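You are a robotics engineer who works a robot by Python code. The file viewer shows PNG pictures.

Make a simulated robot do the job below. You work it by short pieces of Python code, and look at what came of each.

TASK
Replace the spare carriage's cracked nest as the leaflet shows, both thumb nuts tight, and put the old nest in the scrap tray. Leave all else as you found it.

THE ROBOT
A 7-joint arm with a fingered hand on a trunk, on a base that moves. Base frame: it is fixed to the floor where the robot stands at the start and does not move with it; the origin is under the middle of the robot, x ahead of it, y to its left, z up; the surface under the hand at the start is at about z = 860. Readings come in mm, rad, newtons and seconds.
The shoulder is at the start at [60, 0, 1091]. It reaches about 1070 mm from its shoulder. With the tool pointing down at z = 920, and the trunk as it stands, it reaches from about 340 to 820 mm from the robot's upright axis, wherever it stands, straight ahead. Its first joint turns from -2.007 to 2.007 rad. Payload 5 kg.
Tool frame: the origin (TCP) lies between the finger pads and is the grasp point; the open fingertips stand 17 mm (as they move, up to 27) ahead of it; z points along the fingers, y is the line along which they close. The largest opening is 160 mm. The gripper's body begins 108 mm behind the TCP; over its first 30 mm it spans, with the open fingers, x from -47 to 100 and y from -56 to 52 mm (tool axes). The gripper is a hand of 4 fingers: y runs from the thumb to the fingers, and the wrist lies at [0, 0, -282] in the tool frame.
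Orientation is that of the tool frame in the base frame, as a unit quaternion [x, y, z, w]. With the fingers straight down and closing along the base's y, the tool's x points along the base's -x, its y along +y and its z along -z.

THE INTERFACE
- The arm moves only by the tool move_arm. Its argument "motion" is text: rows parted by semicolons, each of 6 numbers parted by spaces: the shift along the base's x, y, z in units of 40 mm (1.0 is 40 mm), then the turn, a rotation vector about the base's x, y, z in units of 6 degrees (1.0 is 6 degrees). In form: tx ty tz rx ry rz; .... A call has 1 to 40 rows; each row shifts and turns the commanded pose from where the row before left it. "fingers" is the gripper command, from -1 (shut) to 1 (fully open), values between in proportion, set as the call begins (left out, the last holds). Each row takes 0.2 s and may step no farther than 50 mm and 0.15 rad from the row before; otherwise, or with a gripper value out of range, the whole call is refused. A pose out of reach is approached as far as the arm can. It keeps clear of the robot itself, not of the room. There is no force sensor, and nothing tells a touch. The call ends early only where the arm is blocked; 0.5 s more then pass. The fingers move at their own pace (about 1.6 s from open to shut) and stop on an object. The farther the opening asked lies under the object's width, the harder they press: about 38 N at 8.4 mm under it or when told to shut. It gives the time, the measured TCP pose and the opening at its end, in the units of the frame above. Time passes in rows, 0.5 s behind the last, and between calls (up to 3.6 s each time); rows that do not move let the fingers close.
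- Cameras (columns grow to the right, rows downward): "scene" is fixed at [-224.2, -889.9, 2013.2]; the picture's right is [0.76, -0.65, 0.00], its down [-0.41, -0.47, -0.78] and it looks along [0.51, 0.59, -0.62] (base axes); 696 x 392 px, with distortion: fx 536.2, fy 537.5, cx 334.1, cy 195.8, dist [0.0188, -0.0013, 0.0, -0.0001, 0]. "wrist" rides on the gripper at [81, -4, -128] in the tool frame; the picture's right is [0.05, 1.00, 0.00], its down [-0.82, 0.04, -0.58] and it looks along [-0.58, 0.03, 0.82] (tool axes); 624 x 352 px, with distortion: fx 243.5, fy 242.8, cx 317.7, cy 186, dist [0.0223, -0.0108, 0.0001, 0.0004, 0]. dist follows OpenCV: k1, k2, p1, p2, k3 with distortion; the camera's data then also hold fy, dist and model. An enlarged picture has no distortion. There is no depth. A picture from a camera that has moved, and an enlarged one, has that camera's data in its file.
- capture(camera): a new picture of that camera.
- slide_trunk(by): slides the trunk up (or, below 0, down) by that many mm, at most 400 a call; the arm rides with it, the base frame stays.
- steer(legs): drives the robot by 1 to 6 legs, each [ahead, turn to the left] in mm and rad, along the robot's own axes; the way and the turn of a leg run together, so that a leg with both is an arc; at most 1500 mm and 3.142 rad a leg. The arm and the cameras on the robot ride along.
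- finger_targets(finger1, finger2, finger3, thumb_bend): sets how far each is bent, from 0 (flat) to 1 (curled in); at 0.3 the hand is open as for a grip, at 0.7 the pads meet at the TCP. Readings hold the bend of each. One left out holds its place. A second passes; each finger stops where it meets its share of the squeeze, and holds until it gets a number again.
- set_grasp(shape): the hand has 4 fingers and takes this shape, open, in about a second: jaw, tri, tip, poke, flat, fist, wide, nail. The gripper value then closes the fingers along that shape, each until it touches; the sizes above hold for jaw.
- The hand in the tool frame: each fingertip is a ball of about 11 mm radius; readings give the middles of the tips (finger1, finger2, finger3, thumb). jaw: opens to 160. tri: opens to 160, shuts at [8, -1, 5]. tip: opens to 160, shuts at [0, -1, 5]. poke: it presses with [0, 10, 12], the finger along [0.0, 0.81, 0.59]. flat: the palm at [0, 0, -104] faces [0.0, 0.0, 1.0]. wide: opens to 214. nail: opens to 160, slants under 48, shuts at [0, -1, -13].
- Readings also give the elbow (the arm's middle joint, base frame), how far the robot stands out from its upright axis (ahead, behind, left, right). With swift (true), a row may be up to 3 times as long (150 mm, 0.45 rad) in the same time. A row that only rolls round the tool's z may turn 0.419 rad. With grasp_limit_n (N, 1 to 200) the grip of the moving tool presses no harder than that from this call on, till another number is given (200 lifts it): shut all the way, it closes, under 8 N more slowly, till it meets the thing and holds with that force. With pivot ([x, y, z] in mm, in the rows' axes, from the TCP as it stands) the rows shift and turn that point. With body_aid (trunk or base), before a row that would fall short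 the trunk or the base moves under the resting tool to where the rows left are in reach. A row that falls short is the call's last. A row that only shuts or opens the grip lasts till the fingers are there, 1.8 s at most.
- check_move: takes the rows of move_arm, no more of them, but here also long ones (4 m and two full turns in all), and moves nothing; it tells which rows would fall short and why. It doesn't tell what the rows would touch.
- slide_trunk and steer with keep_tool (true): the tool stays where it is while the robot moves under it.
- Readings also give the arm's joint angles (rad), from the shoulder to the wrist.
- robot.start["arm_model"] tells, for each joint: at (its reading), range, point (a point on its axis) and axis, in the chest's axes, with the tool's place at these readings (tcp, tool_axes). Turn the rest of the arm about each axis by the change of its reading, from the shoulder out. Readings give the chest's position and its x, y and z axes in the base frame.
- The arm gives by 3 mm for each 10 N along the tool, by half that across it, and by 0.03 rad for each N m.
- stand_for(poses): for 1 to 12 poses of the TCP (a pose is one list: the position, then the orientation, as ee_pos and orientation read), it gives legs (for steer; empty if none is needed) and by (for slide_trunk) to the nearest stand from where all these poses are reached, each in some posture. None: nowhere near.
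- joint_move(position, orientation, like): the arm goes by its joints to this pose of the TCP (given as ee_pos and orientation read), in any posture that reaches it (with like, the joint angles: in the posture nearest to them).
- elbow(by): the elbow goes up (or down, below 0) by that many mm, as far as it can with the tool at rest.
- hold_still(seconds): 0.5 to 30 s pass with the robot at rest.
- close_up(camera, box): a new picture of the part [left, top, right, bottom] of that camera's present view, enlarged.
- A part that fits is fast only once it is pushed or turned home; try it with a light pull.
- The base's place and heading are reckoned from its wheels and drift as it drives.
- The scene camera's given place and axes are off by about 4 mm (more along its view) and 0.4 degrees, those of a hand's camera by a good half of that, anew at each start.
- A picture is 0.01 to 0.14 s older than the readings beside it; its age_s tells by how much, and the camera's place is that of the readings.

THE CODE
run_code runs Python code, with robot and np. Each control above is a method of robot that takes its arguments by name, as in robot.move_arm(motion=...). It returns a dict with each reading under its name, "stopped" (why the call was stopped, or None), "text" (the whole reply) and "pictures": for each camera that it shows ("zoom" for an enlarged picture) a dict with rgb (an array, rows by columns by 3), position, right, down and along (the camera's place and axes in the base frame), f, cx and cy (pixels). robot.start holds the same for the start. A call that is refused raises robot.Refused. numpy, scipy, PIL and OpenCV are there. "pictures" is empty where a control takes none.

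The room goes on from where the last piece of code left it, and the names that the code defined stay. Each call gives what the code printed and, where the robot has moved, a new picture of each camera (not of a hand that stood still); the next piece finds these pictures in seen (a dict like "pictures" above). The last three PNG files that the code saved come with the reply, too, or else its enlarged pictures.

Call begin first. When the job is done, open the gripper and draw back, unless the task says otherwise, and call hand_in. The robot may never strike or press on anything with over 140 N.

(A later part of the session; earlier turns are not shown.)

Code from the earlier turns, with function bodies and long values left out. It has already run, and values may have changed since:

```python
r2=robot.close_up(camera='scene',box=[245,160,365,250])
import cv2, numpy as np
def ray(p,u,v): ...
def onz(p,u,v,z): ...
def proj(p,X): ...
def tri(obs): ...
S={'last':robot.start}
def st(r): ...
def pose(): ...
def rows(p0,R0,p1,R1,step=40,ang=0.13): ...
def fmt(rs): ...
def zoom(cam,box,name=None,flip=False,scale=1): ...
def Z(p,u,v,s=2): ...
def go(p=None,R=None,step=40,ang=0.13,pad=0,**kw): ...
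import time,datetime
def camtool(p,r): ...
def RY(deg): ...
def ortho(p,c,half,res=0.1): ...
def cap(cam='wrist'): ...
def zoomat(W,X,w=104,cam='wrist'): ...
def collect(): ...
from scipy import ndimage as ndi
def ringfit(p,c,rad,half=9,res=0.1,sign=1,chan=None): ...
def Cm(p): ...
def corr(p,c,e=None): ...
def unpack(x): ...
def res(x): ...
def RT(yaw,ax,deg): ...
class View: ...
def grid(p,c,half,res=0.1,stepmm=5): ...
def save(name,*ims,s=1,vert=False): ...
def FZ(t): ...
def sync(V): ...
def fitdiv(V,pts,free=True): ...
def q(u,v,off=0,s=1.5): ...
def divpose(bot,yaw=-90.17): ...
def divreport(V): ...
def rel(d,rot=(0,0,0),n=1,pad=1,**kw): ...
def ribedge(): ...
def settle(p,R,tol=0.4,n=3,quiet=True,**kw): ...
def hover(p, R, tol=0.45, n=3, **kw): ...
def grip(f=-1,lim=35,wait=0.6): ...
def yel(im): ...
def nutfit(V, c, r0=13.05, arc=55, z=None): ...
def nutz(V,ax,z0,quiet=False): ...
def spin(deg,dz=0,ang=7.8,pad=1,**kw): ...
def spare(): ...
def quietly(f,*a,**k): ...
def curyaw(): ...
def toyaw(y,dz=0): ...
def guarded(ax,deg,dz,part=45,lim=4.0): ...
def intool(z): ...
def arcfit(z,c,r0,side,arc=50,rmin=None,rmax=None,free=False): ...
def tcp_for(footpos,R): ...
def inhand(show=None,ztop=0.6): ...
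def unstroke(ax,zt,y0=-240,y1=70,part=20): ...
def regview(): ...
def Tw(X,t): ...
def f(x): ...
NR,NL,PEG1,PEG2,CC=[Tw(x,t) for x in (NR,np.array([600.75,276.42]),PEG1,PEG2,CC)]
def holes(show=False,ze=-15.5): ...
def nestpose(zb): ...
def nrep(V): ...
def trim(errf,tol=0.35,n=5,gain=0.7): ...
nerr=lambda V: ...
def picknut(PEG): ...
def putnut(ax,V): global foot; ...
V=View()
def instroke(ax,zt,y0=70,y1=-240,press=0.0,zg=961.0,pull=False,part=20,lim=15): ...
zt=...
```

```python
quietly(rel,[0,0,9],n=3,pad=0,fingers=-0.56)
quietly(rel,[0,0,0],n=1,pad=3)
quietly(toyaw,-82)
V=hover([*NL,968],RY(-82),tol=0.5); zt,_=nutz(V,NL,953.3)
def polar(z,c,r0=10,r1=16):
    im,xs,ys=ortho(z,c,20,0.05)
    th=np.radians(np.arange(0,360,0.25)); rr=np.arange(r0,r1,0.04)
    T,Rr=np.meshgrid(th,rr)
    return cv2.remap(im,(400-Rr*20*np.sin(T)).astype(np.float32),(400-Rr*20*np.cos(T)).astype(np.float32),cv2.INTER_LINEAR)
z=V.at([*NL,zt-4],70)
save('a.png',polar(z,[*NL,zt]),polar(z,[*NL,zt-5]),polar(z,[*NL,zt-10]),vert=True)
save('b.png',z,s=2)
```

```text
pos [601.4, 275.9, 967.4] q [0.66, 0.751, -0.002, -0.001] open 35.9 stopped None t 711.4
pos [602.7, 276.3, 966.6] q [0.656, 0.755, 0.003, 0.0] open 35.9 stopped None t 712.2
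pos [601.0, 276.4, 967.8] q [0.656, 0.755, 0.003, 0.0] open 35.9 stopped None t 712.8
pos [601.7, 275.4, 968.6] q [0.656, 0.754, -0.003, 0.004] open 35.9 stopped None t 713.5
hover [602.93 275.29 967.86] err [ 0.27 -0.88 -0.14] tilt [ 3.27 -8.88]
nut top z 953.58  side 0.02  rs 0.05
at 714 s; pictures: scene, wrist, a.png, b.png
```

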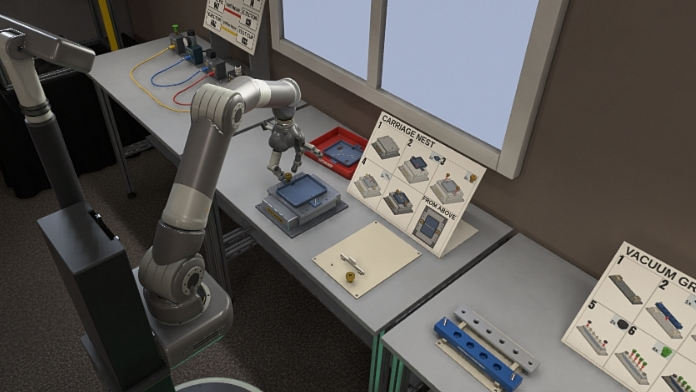

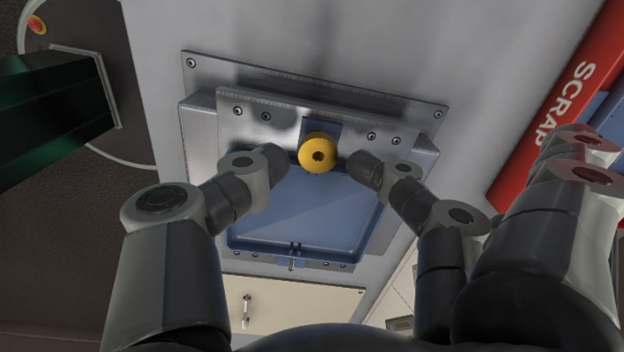

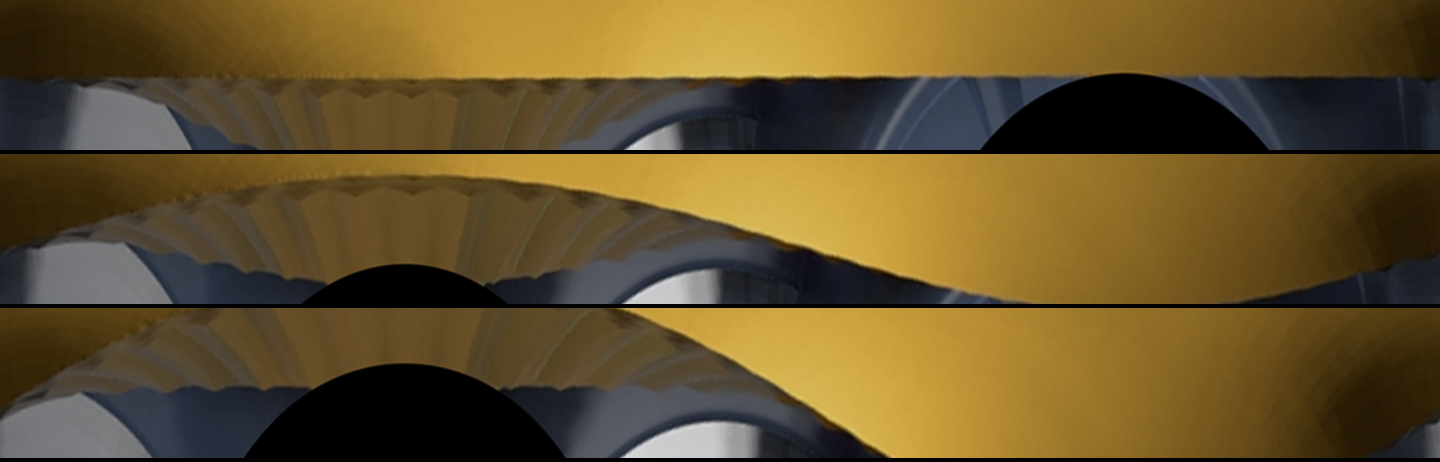

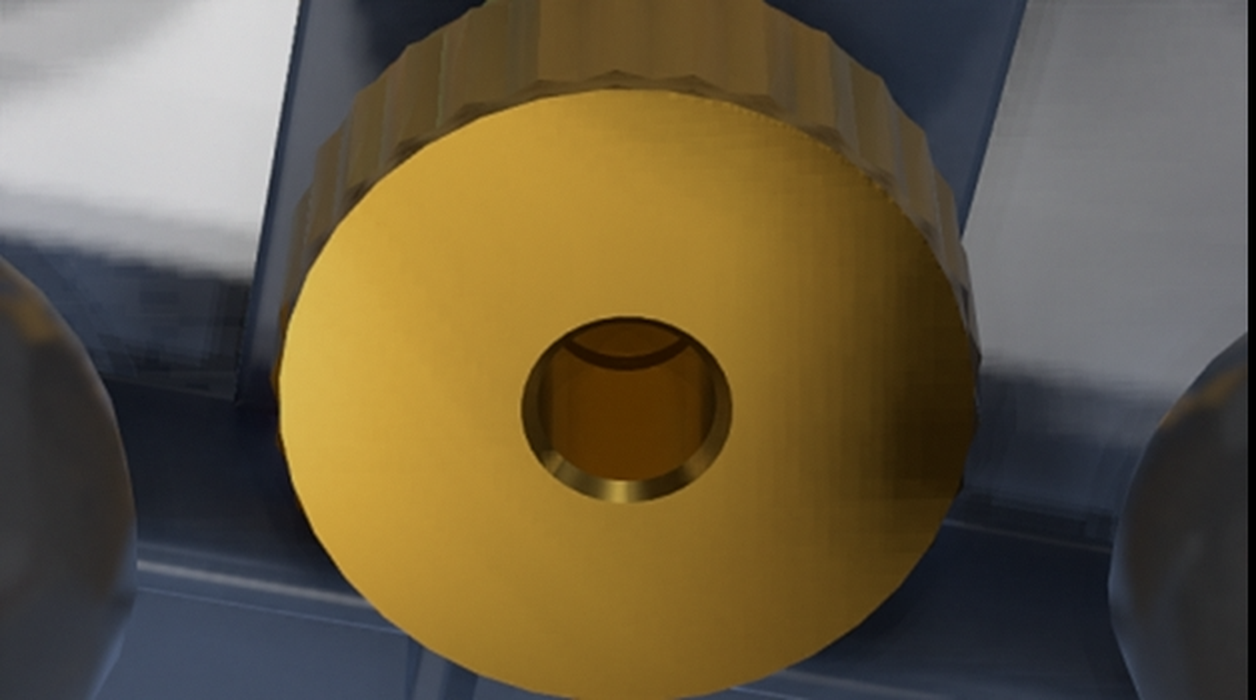

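```python
def phase(V,ax,zt):
    z=V.at([*ax,zt-3],100)
    c,_,im,rs=nutfit(V,[*ax,zt],z=z)
    a=z['position'][:2]-c; a0=np.degrees(np.arctan2(a[1],a[0]))
    th=np.arange(0,360,0.25); d=(th-a0+180)%360-180
    P=np.log(polar(z,[*c,zt]).astype(float)[...,:2].mean(-1)+5); rr=np.arange(10,16,0.04)
    def coef(sig,w):
        sig=sig-ndi.uniform_filter1d(sig,48,mode='wrap'); return (sig*w*np.exp(-1j*30*np.radians(th))).sum()/w.sum()
    w=np.clip((52-np.abs(d))/12,0,1)
    c1=-coef(P[(rr>13.35)&(rr<13.8)].mean(0)-P[(rr>14.0)&(rr<14.3)].mean(0)*0,w)
    Y=yel(polar(z,[*c,zt-10]).astype(float)); w2=np.clip((62-np.abs(d))/8,0,1)*np.clip((np.abs(d)-28)/8,0,1)
    c2=coef(np.clip(Y[(rr>12.4)&(rr<14.2)],0,0.15).mean(0),w2)
    f=lambda c:(-np.degrees(np.angle(c))/30)%12
    return f(c1),abs(c1),f(c2),abs(c2)
def vyaw(V): return np.degrees(np.arctan2(-V.R[0,1],V.R[1,1]))
def center(ax,zg,tol=0.5,n=3):
    for k in range(n+1):
        V=View(quiet=True); e=V.p-np.r_[ax,zg]
        if (np.abs(e[:2]).max()<tol and abs(e[2])<0.7) or k==n: break
        assert np.abs(e).max()<3.5,e
        quietly(rel,-0.7*e,n=1,pad=1)
    return V
quietly(rel,[NL[0]-V.p[0],NL[1]-V.p[1],954.8-V.p[2]],n=4,pad=1,fingers=-0.6)
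V=center(NL,954.8); print(V.p,S['last']['opening'])
print('open',vyaw(V),np.array(phase(V,NL,zt)))
quietly(grip,lim=20); spare()
for i in range(7):
    if i: quietly(rel,[0,0,0],(0,0,-28/6),n=1,pad=1)
    V=View(quiet=True); print('%.1f'%vyaw(V),np.array(phase(V,NL,zt)),V.p)
save('a.png',V.box([250,110,390,220]),s=2)
save('b.png',zoom('scene',[265,155,325,205]),s=2)
```

```text
[602.64 276.64 954.48] 32.1
open -81.88090552130922 [6.55 0.04 6.68 0.  ]
-81.9 [6.51 0.05 6.9  0.  ] [602.77 276.27 953.84]
-86.2 [2.32 0.04 2.49 0.  ] [602.58 276.29 954.3 ]
-90.9 [9.75 0.05 9.77 0.  ] [602.61 276.13 954.37]
-95.7 [5.1  0.05 4.96 0.  ] [602.74 276.05 954.37]
-100.4 [0.34 0.04 0.24 0.  ] [602.74 276.04 954.33]
-105.2 [7.34 0.05 7.24 0.  ] [602.8  276.33 954.35]
-109.7 [2.96 0.04 2.78 0.  ] [602.82 276.08 954.15]
at 723 s; pictures: scene, wrist, a.png, b.png
```

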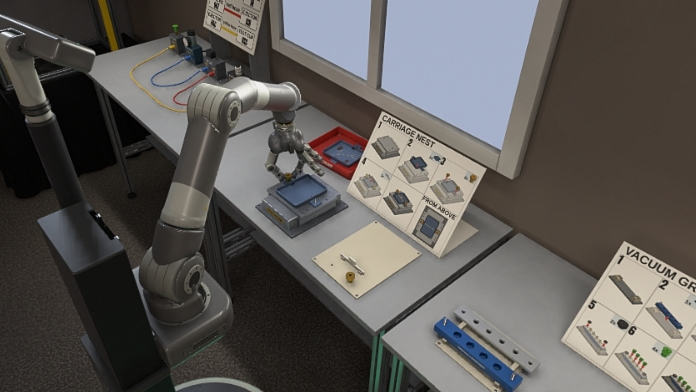

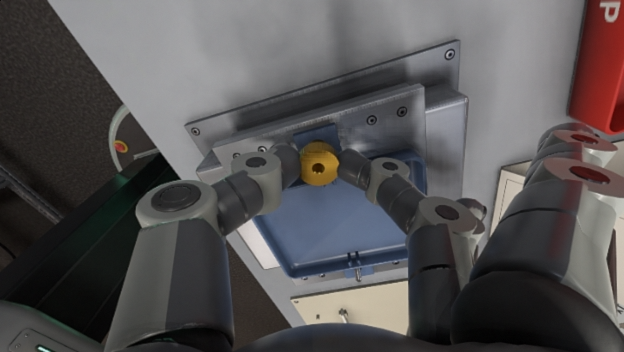

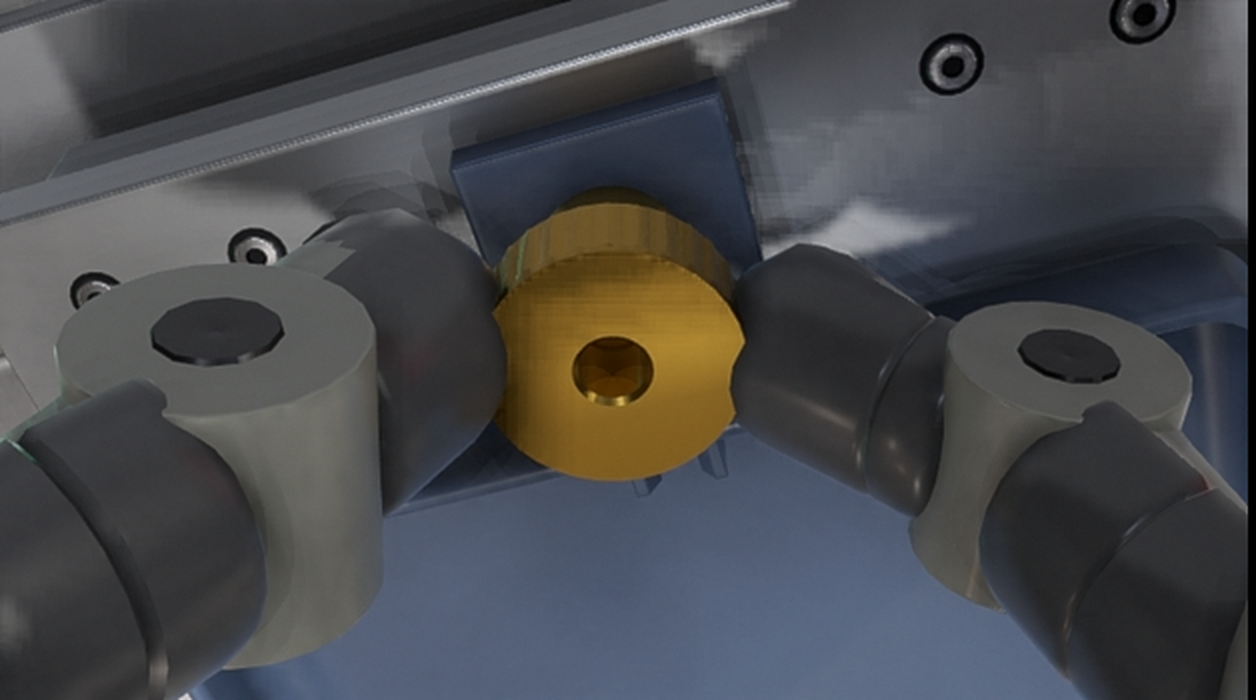

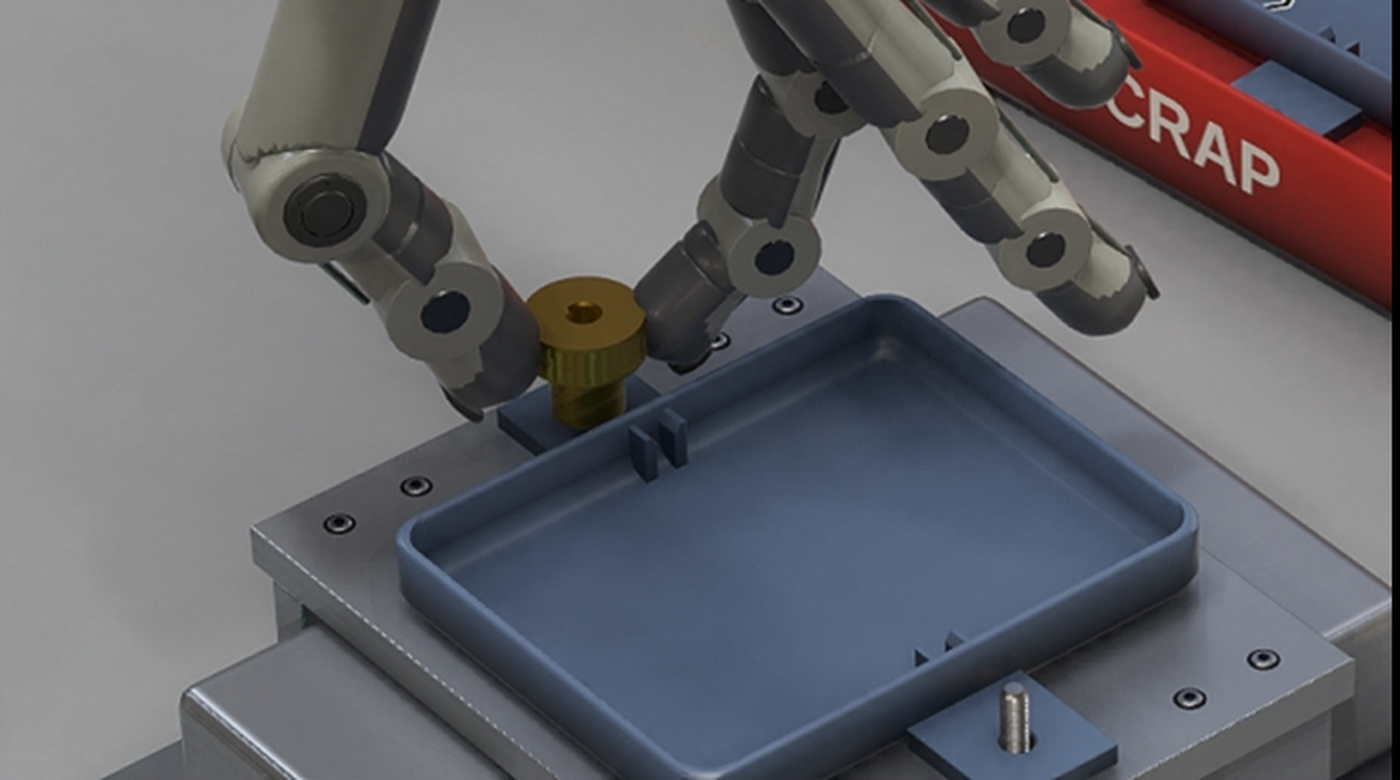

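```python
wrap=lambda a:(a+6)%12-6
TURN={'L':0.0,'R':0.0}
def release_back(y0):
    S['last']=robot.move_arm(motion='0 0 0 0 0 0',fingers=-0.6)
    quietly(toyaw,y0)
def short(name,zt,lim=20,maxlag=3.0,n=6,deg=28,verbose=False):
    ax,y0=(NL,-82) if name=='L' else (NR,-70)
    V=center(ax,zt+1.0,tol=0.6)
    za,_=nutz(V,ax,zt,True); pa=phase(V,ax,zt)[0]
    r=quietly(grip,lim=lim); op=r['opening']; spare()
    V=View(quiet=True); ph=phase(V,ax,zt)[0]; yw=vyaw(V); turned=wrap(ph-pa); lag=0; tr=[]; ycmd=yw; y00=yw
    for i in range(n):
        quietly(rel,[0,0,0],(0,0,-deg/n),n=1,pad=1); ycmd-=deg/n
        V=View(quiet=True); p2=phase(V,ax,zt)[0]; y2=vyaw(V)
        dn=wrap(p2-ph+1.5)-1.5; turned+=dn; lag+=dn-(y2-yw); ph,yw=p2,y2
        e=V.p[:2]-ax; tr.append('nut %.1f hand-lag %.1f off(%.1f,%.1f,%.1f)'%(dn,yw-ycmd,*e,V.p[2]-zt))
        if lag>maxlag or np.linalg.norm(e)>2.5 or abs(V.p[2]-zt-1)>3: break
    stalled=lag>maxlag or i<n-1
    if verbose or stalled: print('   '+' | '.join(tr))
    S['last']=robot.move_arm(motion='0 0 0 0 0 0',fingers=-0.6)
    V=View(quiet=True); back=wrap(phase(V,ax,zt)[0]-ph)
    quietly(toyaw,y0)
    TURN[name]+=turned+back
    print('%s top %.2f open %.1f turned %.1f back %.1f lag %.1f total %.0f'%(name,za,op,turned,back,lag,TURN[name]))
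    return 0.6*zt+0.4*za+turned/360,stalled
release_back(-82); zt=953.5
t0=time.time()
for k in range(10):
    zt,stalled=short('L',zt)
    if stalled: break
print(time.time()-t0)
save('b.png',zoom('scene',[265,155,325,205]),s=2)
```

```text
L top 953.36 open 20.9 turned -28.4 back -0.3 lag -0.2 total -29
L top 953.30 open 19.5 turned -29.0 back -0.1 lag -0.0 total -58
L top 953.11 open 22.5 turned -29.2 back -0.3 lag -0.2 total -87
L top 953.15 open 21.2 turned -30.3 back 0.1 lag -0.4 total -117
L top 953.09 open 20.7 turned -29.8 back -0.2 lag -0.3 total -147
L top 953.02 open 21.9 turned -30.0 back 0.1 lag -0.6 total -177
L top 952.87 open 21.4 turned -30.0 back -0.1 lag -0.3 total -207
L top 952.80 open 22.0 turned -29.7 back -0.3 lag -0.3 total -237
L top 952.72 open 21.9 turned -29.7 back -0.1 lag -0.4 total -267
L top 952.57 open 21.5 turned -30.4 back -0.2 lag -0.4 total -298
740.0300815105438
at 828 s; pictures: scene, wrist, b.png
```

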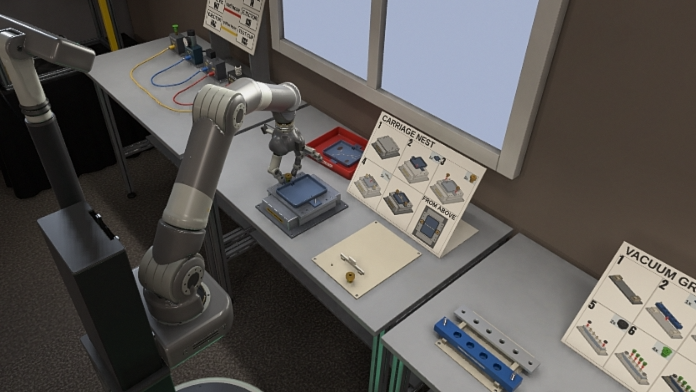

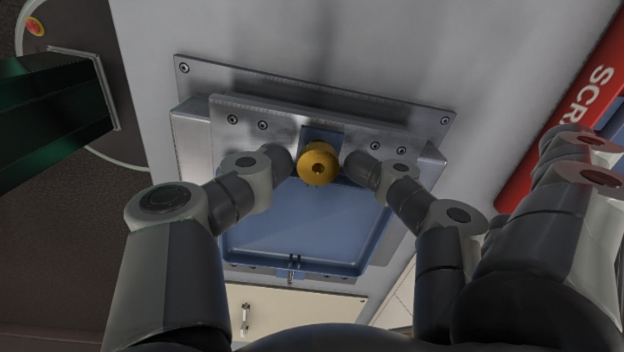

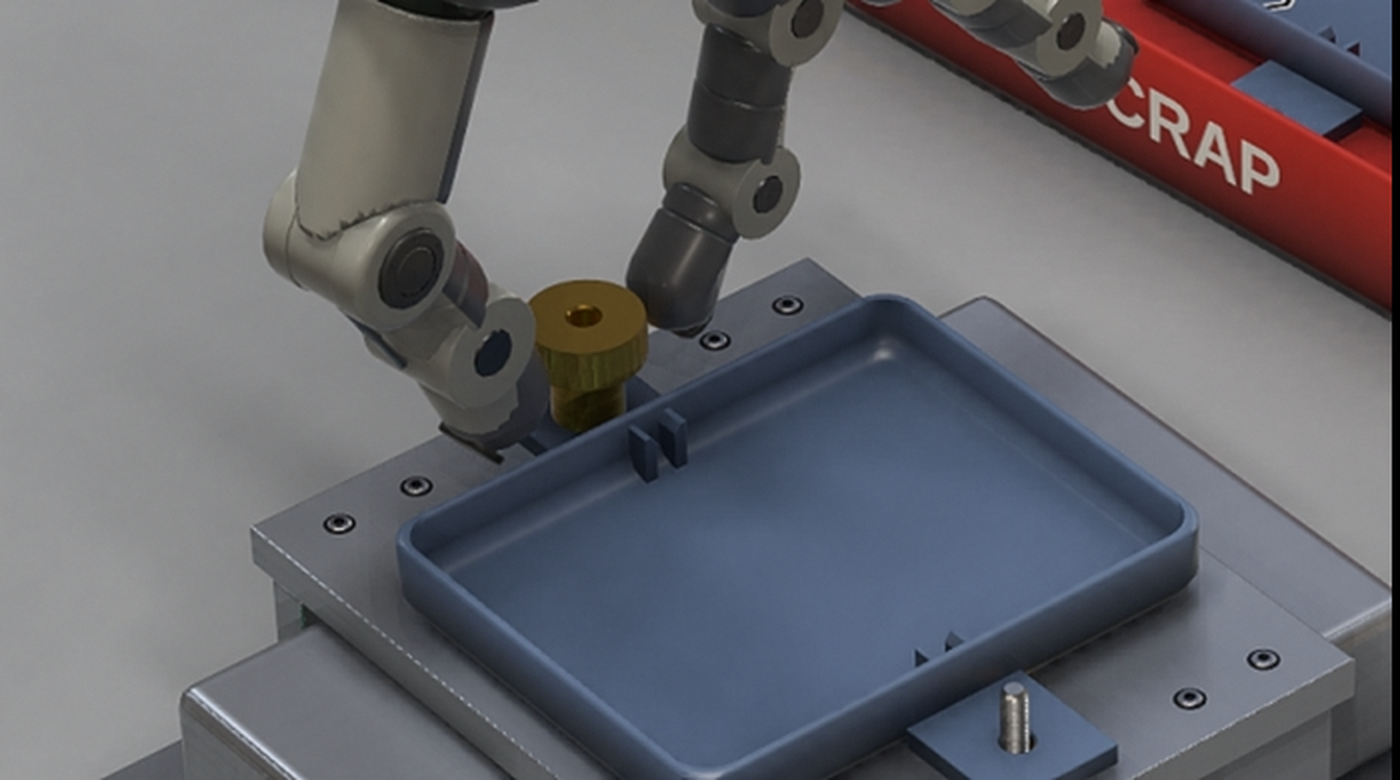

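```python
def short(name,zt,lim=20,maxlag=3.0,n=6,deg=28,verbose=False):
    ax,y0=(NL,-82) if name=='L' else (NR,-70)
    use=[name+'2',name+'3',name+'4'] if name=='L' else ['R1','R2','R3','R4']
    for k in range(4):
        V=View(use=use,quiet=True); e=V.p-np.r_[ax,zt+1.0]
        if (np.abs(e[:2]).max()<0.7 and abs(e[2])<0.8) or k==3: break
        assert np.abs(e).max()<3.5,e
        quietly(rel,-0.7*e,n=1,pad=1)
    if abs(vyaw(V)-y0)>0.8: quietly(rel,[0,0,0],(0,0,y0-vyaw(V)),n=1,pad=1); S['cmd']=(S['cmd'][0],RY(y0))
    za,_=nutz(V,ax,zt,True); pa=phase(V,ax,zt)[0]
    r=quietly(grip,lim=lim); op=r['opening']; spare()
    V=View(use=use,quiet=True); ph=phase(V,ax,zt)[0]; yw=vyaw(V); turned=wrap(ph-pa); lag=0; tr=[]; ycmd=yw; y00=yw
    for i in range(n):
        quietly(spin,-deg/n); ycmd-=deg/n
        V=View(use=use,quiet=True); p2=phase(V,ax,zt)[0]; y2=vyaw(V)
        dl=wrap(p2-ph-(y2-yw)-1.5)+1.5; dn=dl+(y2-yw); turned+=dn; lag+=dl; ph,yw=p2,y2
        e=V.p[:2]-ax; tr.append('nut %.1f hand-lag %.1f off(%.1f,%.1f,%.1f)'%(dn,yw-ycmd,*e,V.p[2]-zt))
        bad=lag>maxlag or (n<4 and lag<-2) or np.linalg.norm(e)>2.5 or abs(V.p[2]-zt-1)>3
        if bad: break
    if verbose or bad: print('   '+' | '.join(tr))
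    S['last']=robot.move_arm(motion='0 0 0 0 0 0',fingers=-0.6); back=0
    if verbose or bad: V=View(use=use,quiet=True); back=wrap(phase(V,ax,zt)[0]-ph)
    quietly(toyaw,y0)
    TURN[name]+=turned+back
    print('%s top %.2f yaw0 %.1f open %.1f turned %.1f back %.1f lag %.1f total %.0f'%(name,za,y00,op,turned,back,lag,TURN[name]))
    return 0.6*zt+0.4*za+turned/360,bad
t0=time.time()
for k in range(10):
    zt,stalled=short('L',zt,n=1 if k<3 else 6)
    if stalled: break
print(time.time()-t0)
save('b.png',zoom('scene',[265,155,325,205]),s=2)
```

```text
L top 952.58 yaw0 -82.0 open 22.6 turned -30.0 back 0.0 lag -0.3 total -328
L top 952.46 yaw0 -82.0 open 22.3 turned -30.2 back 0.0 lag -0.2 total -358
L top 952.40 yaw0 -82.3 open 21.2 turned -29.7 back 0.0 lag -0.1 total -388
L top 952.25 yaw0 -82.1 open 20.8 turned -29.9 back 0.0 lag -0.2 total -418
L top 952.36 yaw0 -82.1 open 21.3 turned -29.8 back 0.0 lag -0.3 total -447
L top 952.19 yaw0 -82.0 open 23.4 turned -30.4 back 0.0 lag -0.5 total -478
L top 952.16 yaw0 -82.2 open 22.9 turned -29.6 back 0.0 lag -0.3 total -507
L top 951.97 yaw0 -82.0 open 23.2 turned -30.2 back 0.0 lag -0.5 total -538
L top 951.91 yaw0 -82.1 open 19.9 turned -29.5 back 0.0 lag -0.1 total -567
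L top 951.87 yaw0 -82.1 open 21.6 turned -29.7 back 0.0 lag 0.2 total -597
324.3468601703644
at 920 s; pictures: scene, wrist, b.png
```

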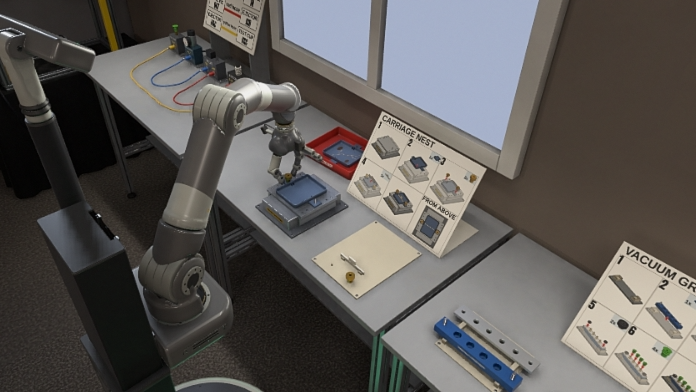

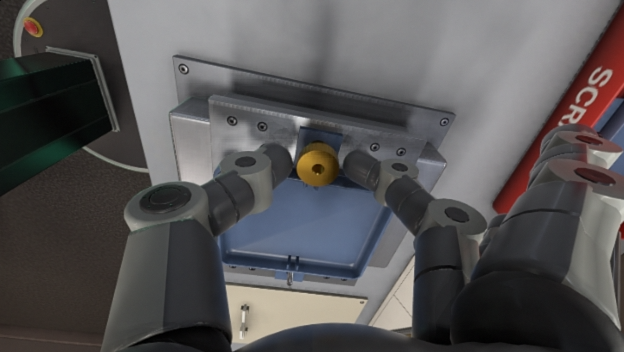

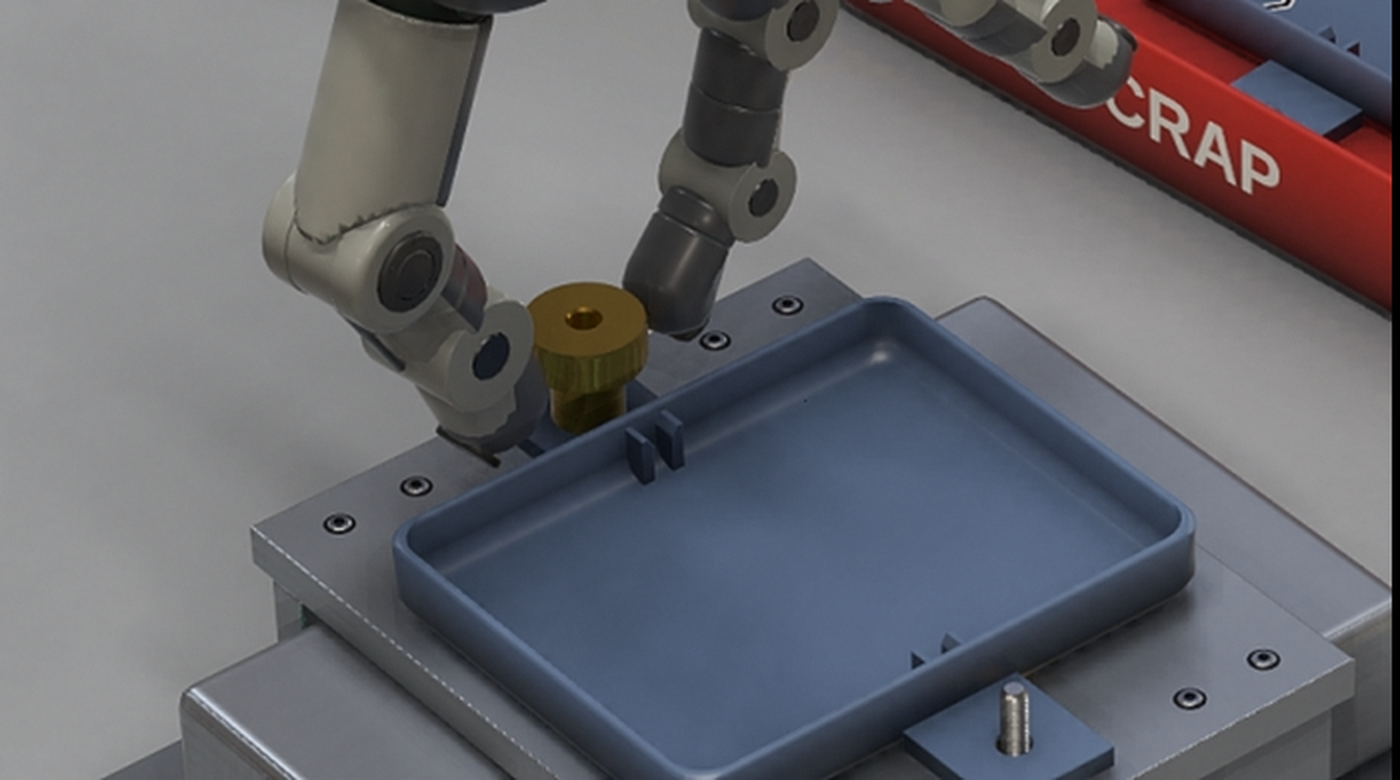

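```python
for k in range(4):
    zt,stalled=short('L',zt,verbose=True)
    if stalled: break
```

```text
nut -4.3 hand-lag 0.1 off(0.3,0.4,0.3) | nut -4.4 hand-lag 0.0 off(0.3,0.4,0.4) | nut -5.0 hand-lag -0.0 off(0.5,0.2,0.5) | nut -4.5 hand-lag 0.2 off(0.4,0.2,0.5) | nut -5.1 hand-lag 0.2 off(0.5,0.2,0.8) | nut -4.3 hand-lag 0.2 off(0.6,-0.1,0.7)
L top 951.86 yaw0 -82.2 open 20.8 turned -29.1 back -0.1 lag 0.4 total -626
   nut -3.6 hand-lag 0.1 off(0.2,-0.0,1.1) | nut -4.1 hand-lag 0.1 off(0.2,-0.3,0.8) | nut -4.7 hand-lag 0.1 off(0.2,-0.3,0.8) | nut -4.3 hand-lag 0.2 off(0.2,-0.2,0.7) | nut -4.8 hand-lag 0.1 off(0.2,-0.3,0.8) | nut -5.7 hand-lag 0.1 off(0.4,-0.3,0.5)
L top 951.83 yaw0 -82.0 open 20.7 turned -28.8 back -0.4 lag 0.7 total -655
   nut -0.9 hand-lag -0.0 off(-0.1,-0.2,1.0)
L top 951.81 yaw0 -82.1 open 23.0 turned -1.8 back -0.4 lag 3.8 total -657
at 949 s; pictures: scene, wrist, 4302_zoom.png, 4303_zoom.png, 4304_zoom.png
```

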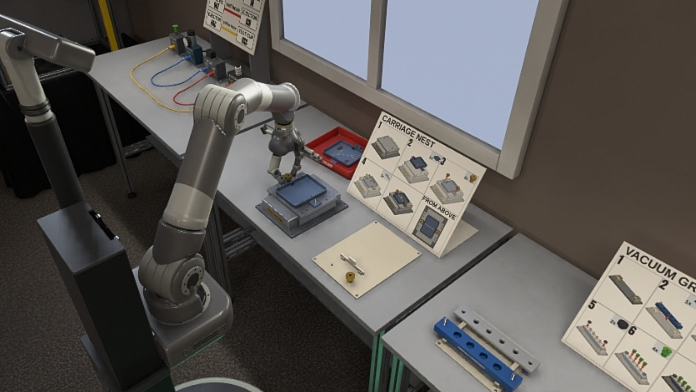

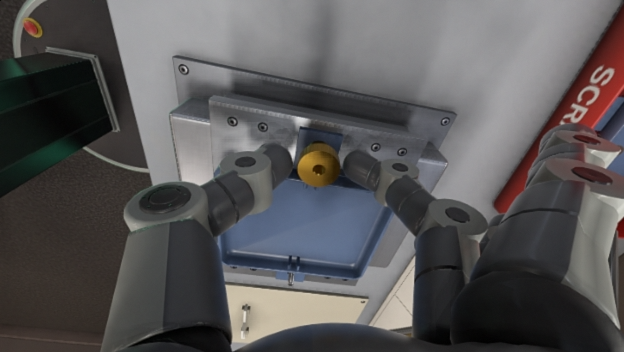

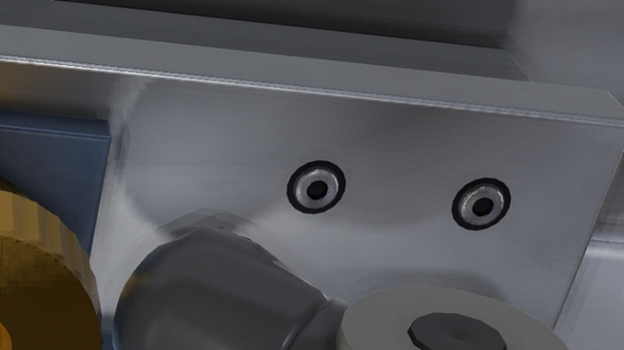

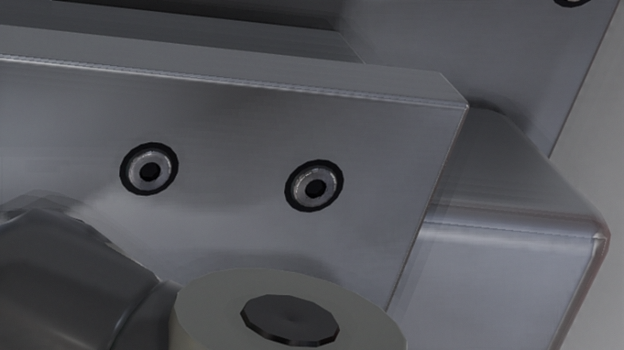

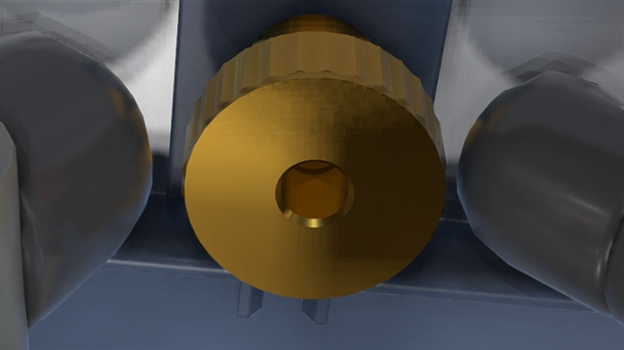

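```python
for k in range(4):
    b=TURN['L']
    zt,stalled=short('L',zt,lim=40,maxlag=9,verbose=True)
    if abs(TURN['L']-b)<2.5: break
```

```text
nut -3.8 hand-lag 0.1 off(-0.2,0.4,0.1) | nut -5.0 hand-lag 0.2 off(-0.1,0.3,0.2) | nut -4.4 hand-lag 0.3 off(-0.1,0.4,0.1) | nut -4.8 hand-lag -0.2 off(-0.2,0.3,0.1) | nut -4.3 hand-lag -0.0 off(0.0,-0.0,-0.6) | nut -5.4 hand-lag 0.1 off(-0.1,0.2,-0.1)
L top 951.86 yaw0 -82.2 open 20.9 turned -29.7 back -0.0 lag 0.1 total -687
   nut -3.8 hand-lag 0.1 off(-0.1,0.4,-0.1) | nut -4.9 hand-lag 0.3 off(0.0,0.4,0.1) | nut -4.7 hand-lag 0.2 off(-0.2,0.3,0.0) | nut -4.6 hand-lag 0.2 off(-0.1,0.2,0.0) | nut -4.7 hand-lag -0.0 off(-0.2,0.0,-0.1) | nut -4.9 hand-lag 0.4 off(-0.1,0.2,0.2)
L top 951.76 yaw0 -82.2 open 20.6 turned -29.2 back -0.3 lag -0.0 total -716
   nut -3.3 hand-lag 0.2 off(-0.5,0.5,0.4) | nut -2.9 hand-lag 0.2 off(-0.5,0.9,0.4) | nut -2.2 hand-lag 0.3 off(-0.3,0.5,0.5) | nut -2.0 hand-lag 0.3 off(-0.4,0.5,0.5) | nut -1.0 hand-lag 0.1 off(-0.6,-0.4,0.6)
L top 951.73 yaw0 -82.2 open 22.8 turned -13.1 back -0.2 lag 11.9 total -730
   nut -1.0 hand-lag 0.4 off(-0.5,0.2,-0.2) | nut -3.7 hand-lag 0.7 off(-0.1,0.9,1.5) | nut -3.5 hand-lag 0.5 off(-0.5,0.1,-0.1) | nut -4.7 hand-lag 0.6 off(-0.3,0.3,-0.1) | nut -4.0 hand-lag 0.5 off(-0.2,0.2,-0.6) | nut -4.5 hand-lag 0.7 off(-0.5,0.4,0.2)
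L top 951.69 yaw0 -82.5 open 21.4 turned -20.5 back -0.7 lag 6.1 total -751
at 995 s; pictures: scene, wrist, 4525_zoom.png, 4526_zoom.png, 4527_zoom.png
```

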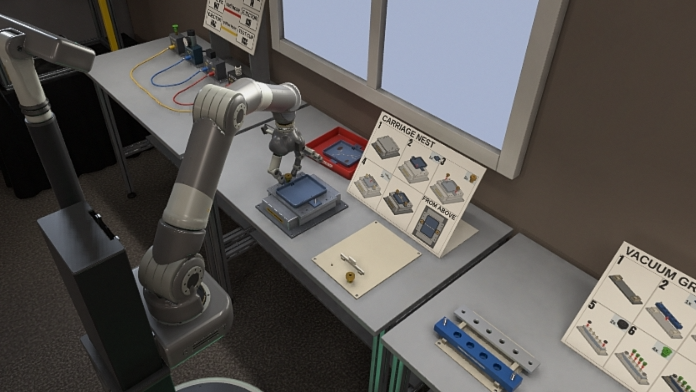

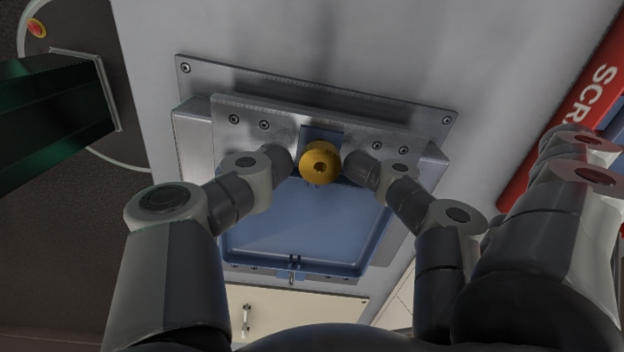

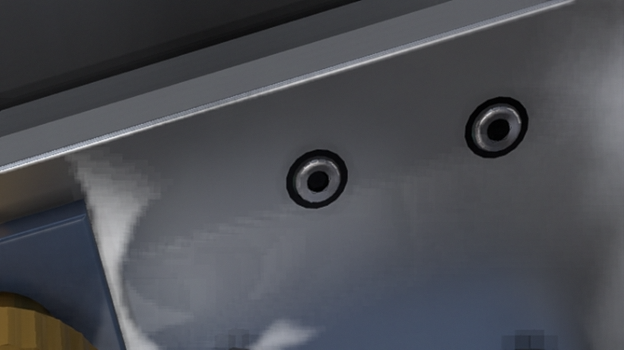

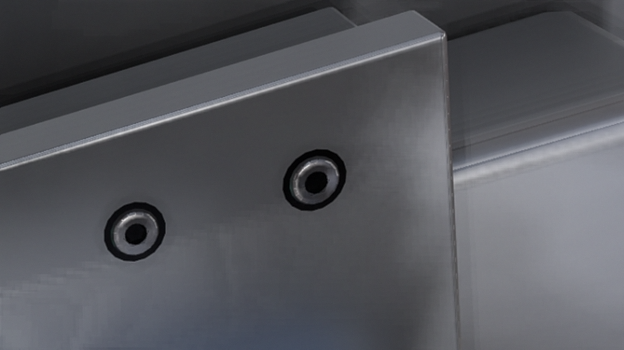

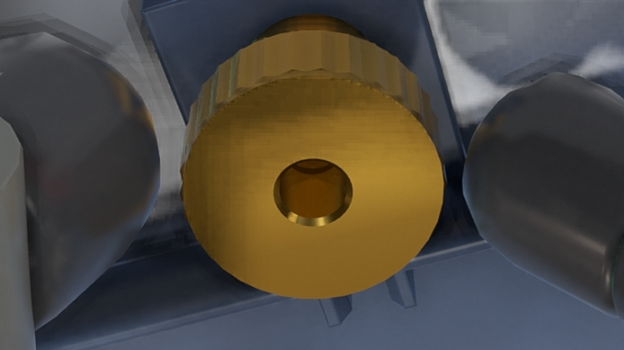

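```python
quietly(rel,[0,0,30],n=4,pad=0); V=View(); nutz(V,NL,951.7); sync(V)
quietly(go,[560,0,1040],RY(-90),pad=1)
REF=r2['pictures']['zoom']
def scene_cmp():
    now=zoom('scene',[245,160,365,250])
    out={}
    for nm,X,h in [('Lnut',[600.7,276.4,949],(13,19)),('Rnut',[600.3,132.4,949],(13,19)),('screwsL',[550,284.6,921],(11,20)),('screwsR',[550,124.5,921],(11,20))]:
        uv={'Lnut':(273,70),'Rnut':(393,160),'screwsL':(216,119),'screwsR':(347,223)}[nm]
        sl=(slice(uv[1]-17,uv[1]+17),slice(uv[0]-24,uv[0]+24))
        ch=(lambda im:yel(im.astype(np.float32))) if 'nut' in nm else (lambda im:im.astype(np.float32).mean(-1)/255)
        a=ndi.gaussian_filter(ch(REF['rgb']),0.8)[sl].astype(np.float32); b=ndi.gaussian_filter(ch(now['rgb']),0.8)[sl].astype(np.float32)
        try:
            cc,M=cv2.findTransformECC(a,b,np.eye(2,3,dtype=np.float32),cv2.MOTION_TRANSLATION,(3,200,1e-7),None,1); print(nm,'shift px',M[:,2],'cc %.3f'%cc)
        except Exception as e: print(nm,'no match')
    print('px per mm of height',proj(now,[600,276,950])-proj(now,[600,276,951]))
    save('a.png',REF['rgb'][30:260,180:480],now['rgb'][30:260,180:480],s=3)
scene_cmp()
```

```text
view: marks ['R1', 'R2', 'R3', 'R4', 'L1', 'L2', 'L3', 'L4'] tcp [602.25 276.33 982.83] tilt(mrad) [-2.61 -5.65] yaw -82.47
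nut top z 951.93  side 0.07  rs 0.05
Lnut shift px [-0.08  0.14] cc 0.996
Rnut shift px [-4.28 -8.72] cc 0.370
screwsL shift px [-0.25  0.37] cc 0.950
screwsR shift px [-0.02 -0.1 ] cc 0.990
px per mm of height [0.06 1.05]
at 998 s; pictures: scene, wrist, a.png
```

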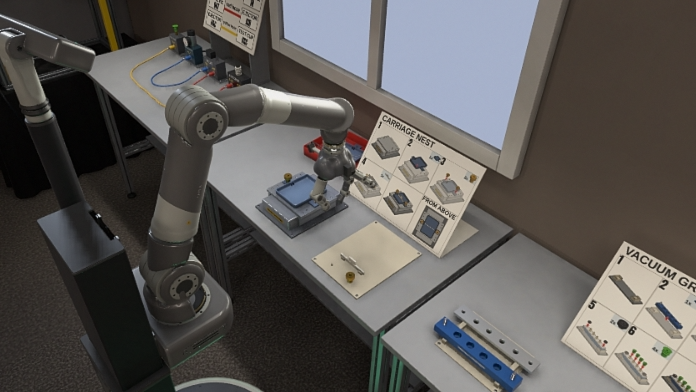

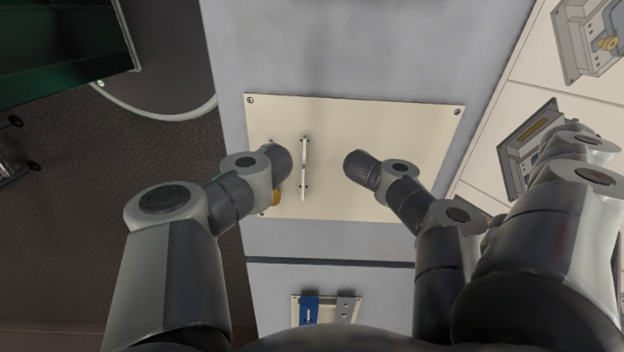

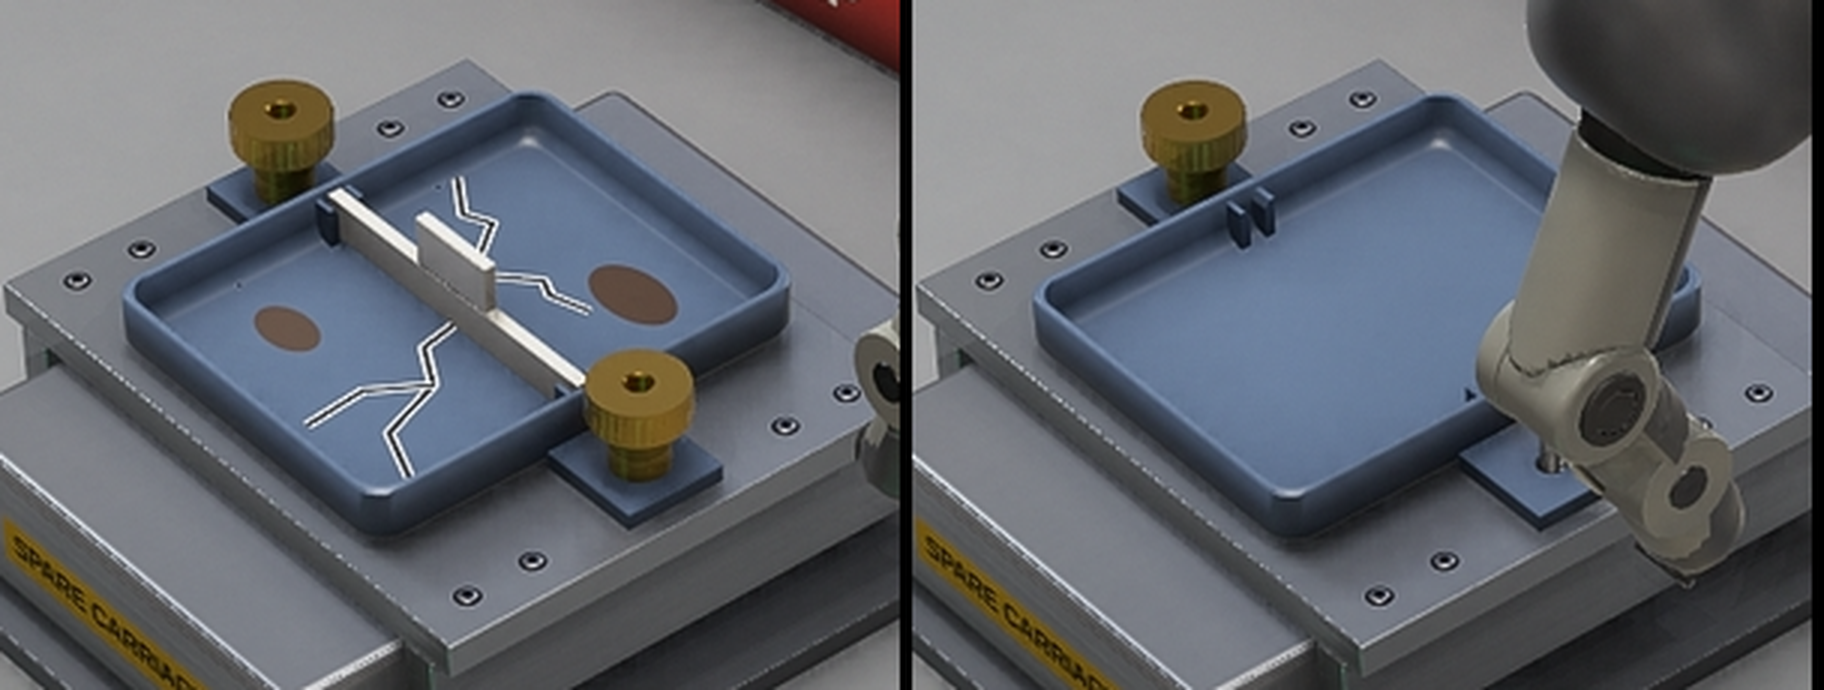

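```python
V,tp,ft=picknut(PEG1)
V=putnut(NR,V)
save('b.png',zoom('scene',[290,170,345,215]),s=2)
```

```text
nut at [ 500.35 -145.36] [-0.34  0.03] tcp [ 500.65 -146.58  914.47]
trim 0 [-0.16  0.3 ] tcp [ 500.38 -144.72  899.27]
view: marks ['c1'] tcp [ 500.34 -145.02  892.73] tilt(mrad) [ 0.7  -2.44] yaw -89.96
[-0.14 -0.02]
pos [498.7, -144.7, 892.7] q [0.708, 0.707, 0.0, 0.001] open 22.5 stopped None t 1007.0
  tips [[30.2, 98.6, 3.2], [0.4, 20.0, 6.2], [-29.6, 98.6, 3.4], [-0.4, -23.1, 3.6]]
view: marks ['c1'] tcp [ 500.63 -145.    892.42] tilt(mrad) [ 1.6  -2.33] yaw -89.98
in hand: top [-0.52 -0.61] foot [ 0.03 -0.47]
view: marks [] tcp [ 500.97 -144.85  928.55] tilt(mrad) [ 0.54 -1.05] yaw -89.87
in hand: top [-0.56 -0.74] foot [-0.06 -0.77]
in hand: top [-0.16 -0.77] foot [ 0.22 -0.77]
trim 1 [-0.18  0.18] tcp [602.65 132.7  968.91]
[601.85 132.35 942.62]
[602.67 131.93 938.14]
in hand: top [-0.27 -0.8 ] foot [-0.46 -1.07]
at 1019 s; pictures: scene, wrist, a.png, b.png
```

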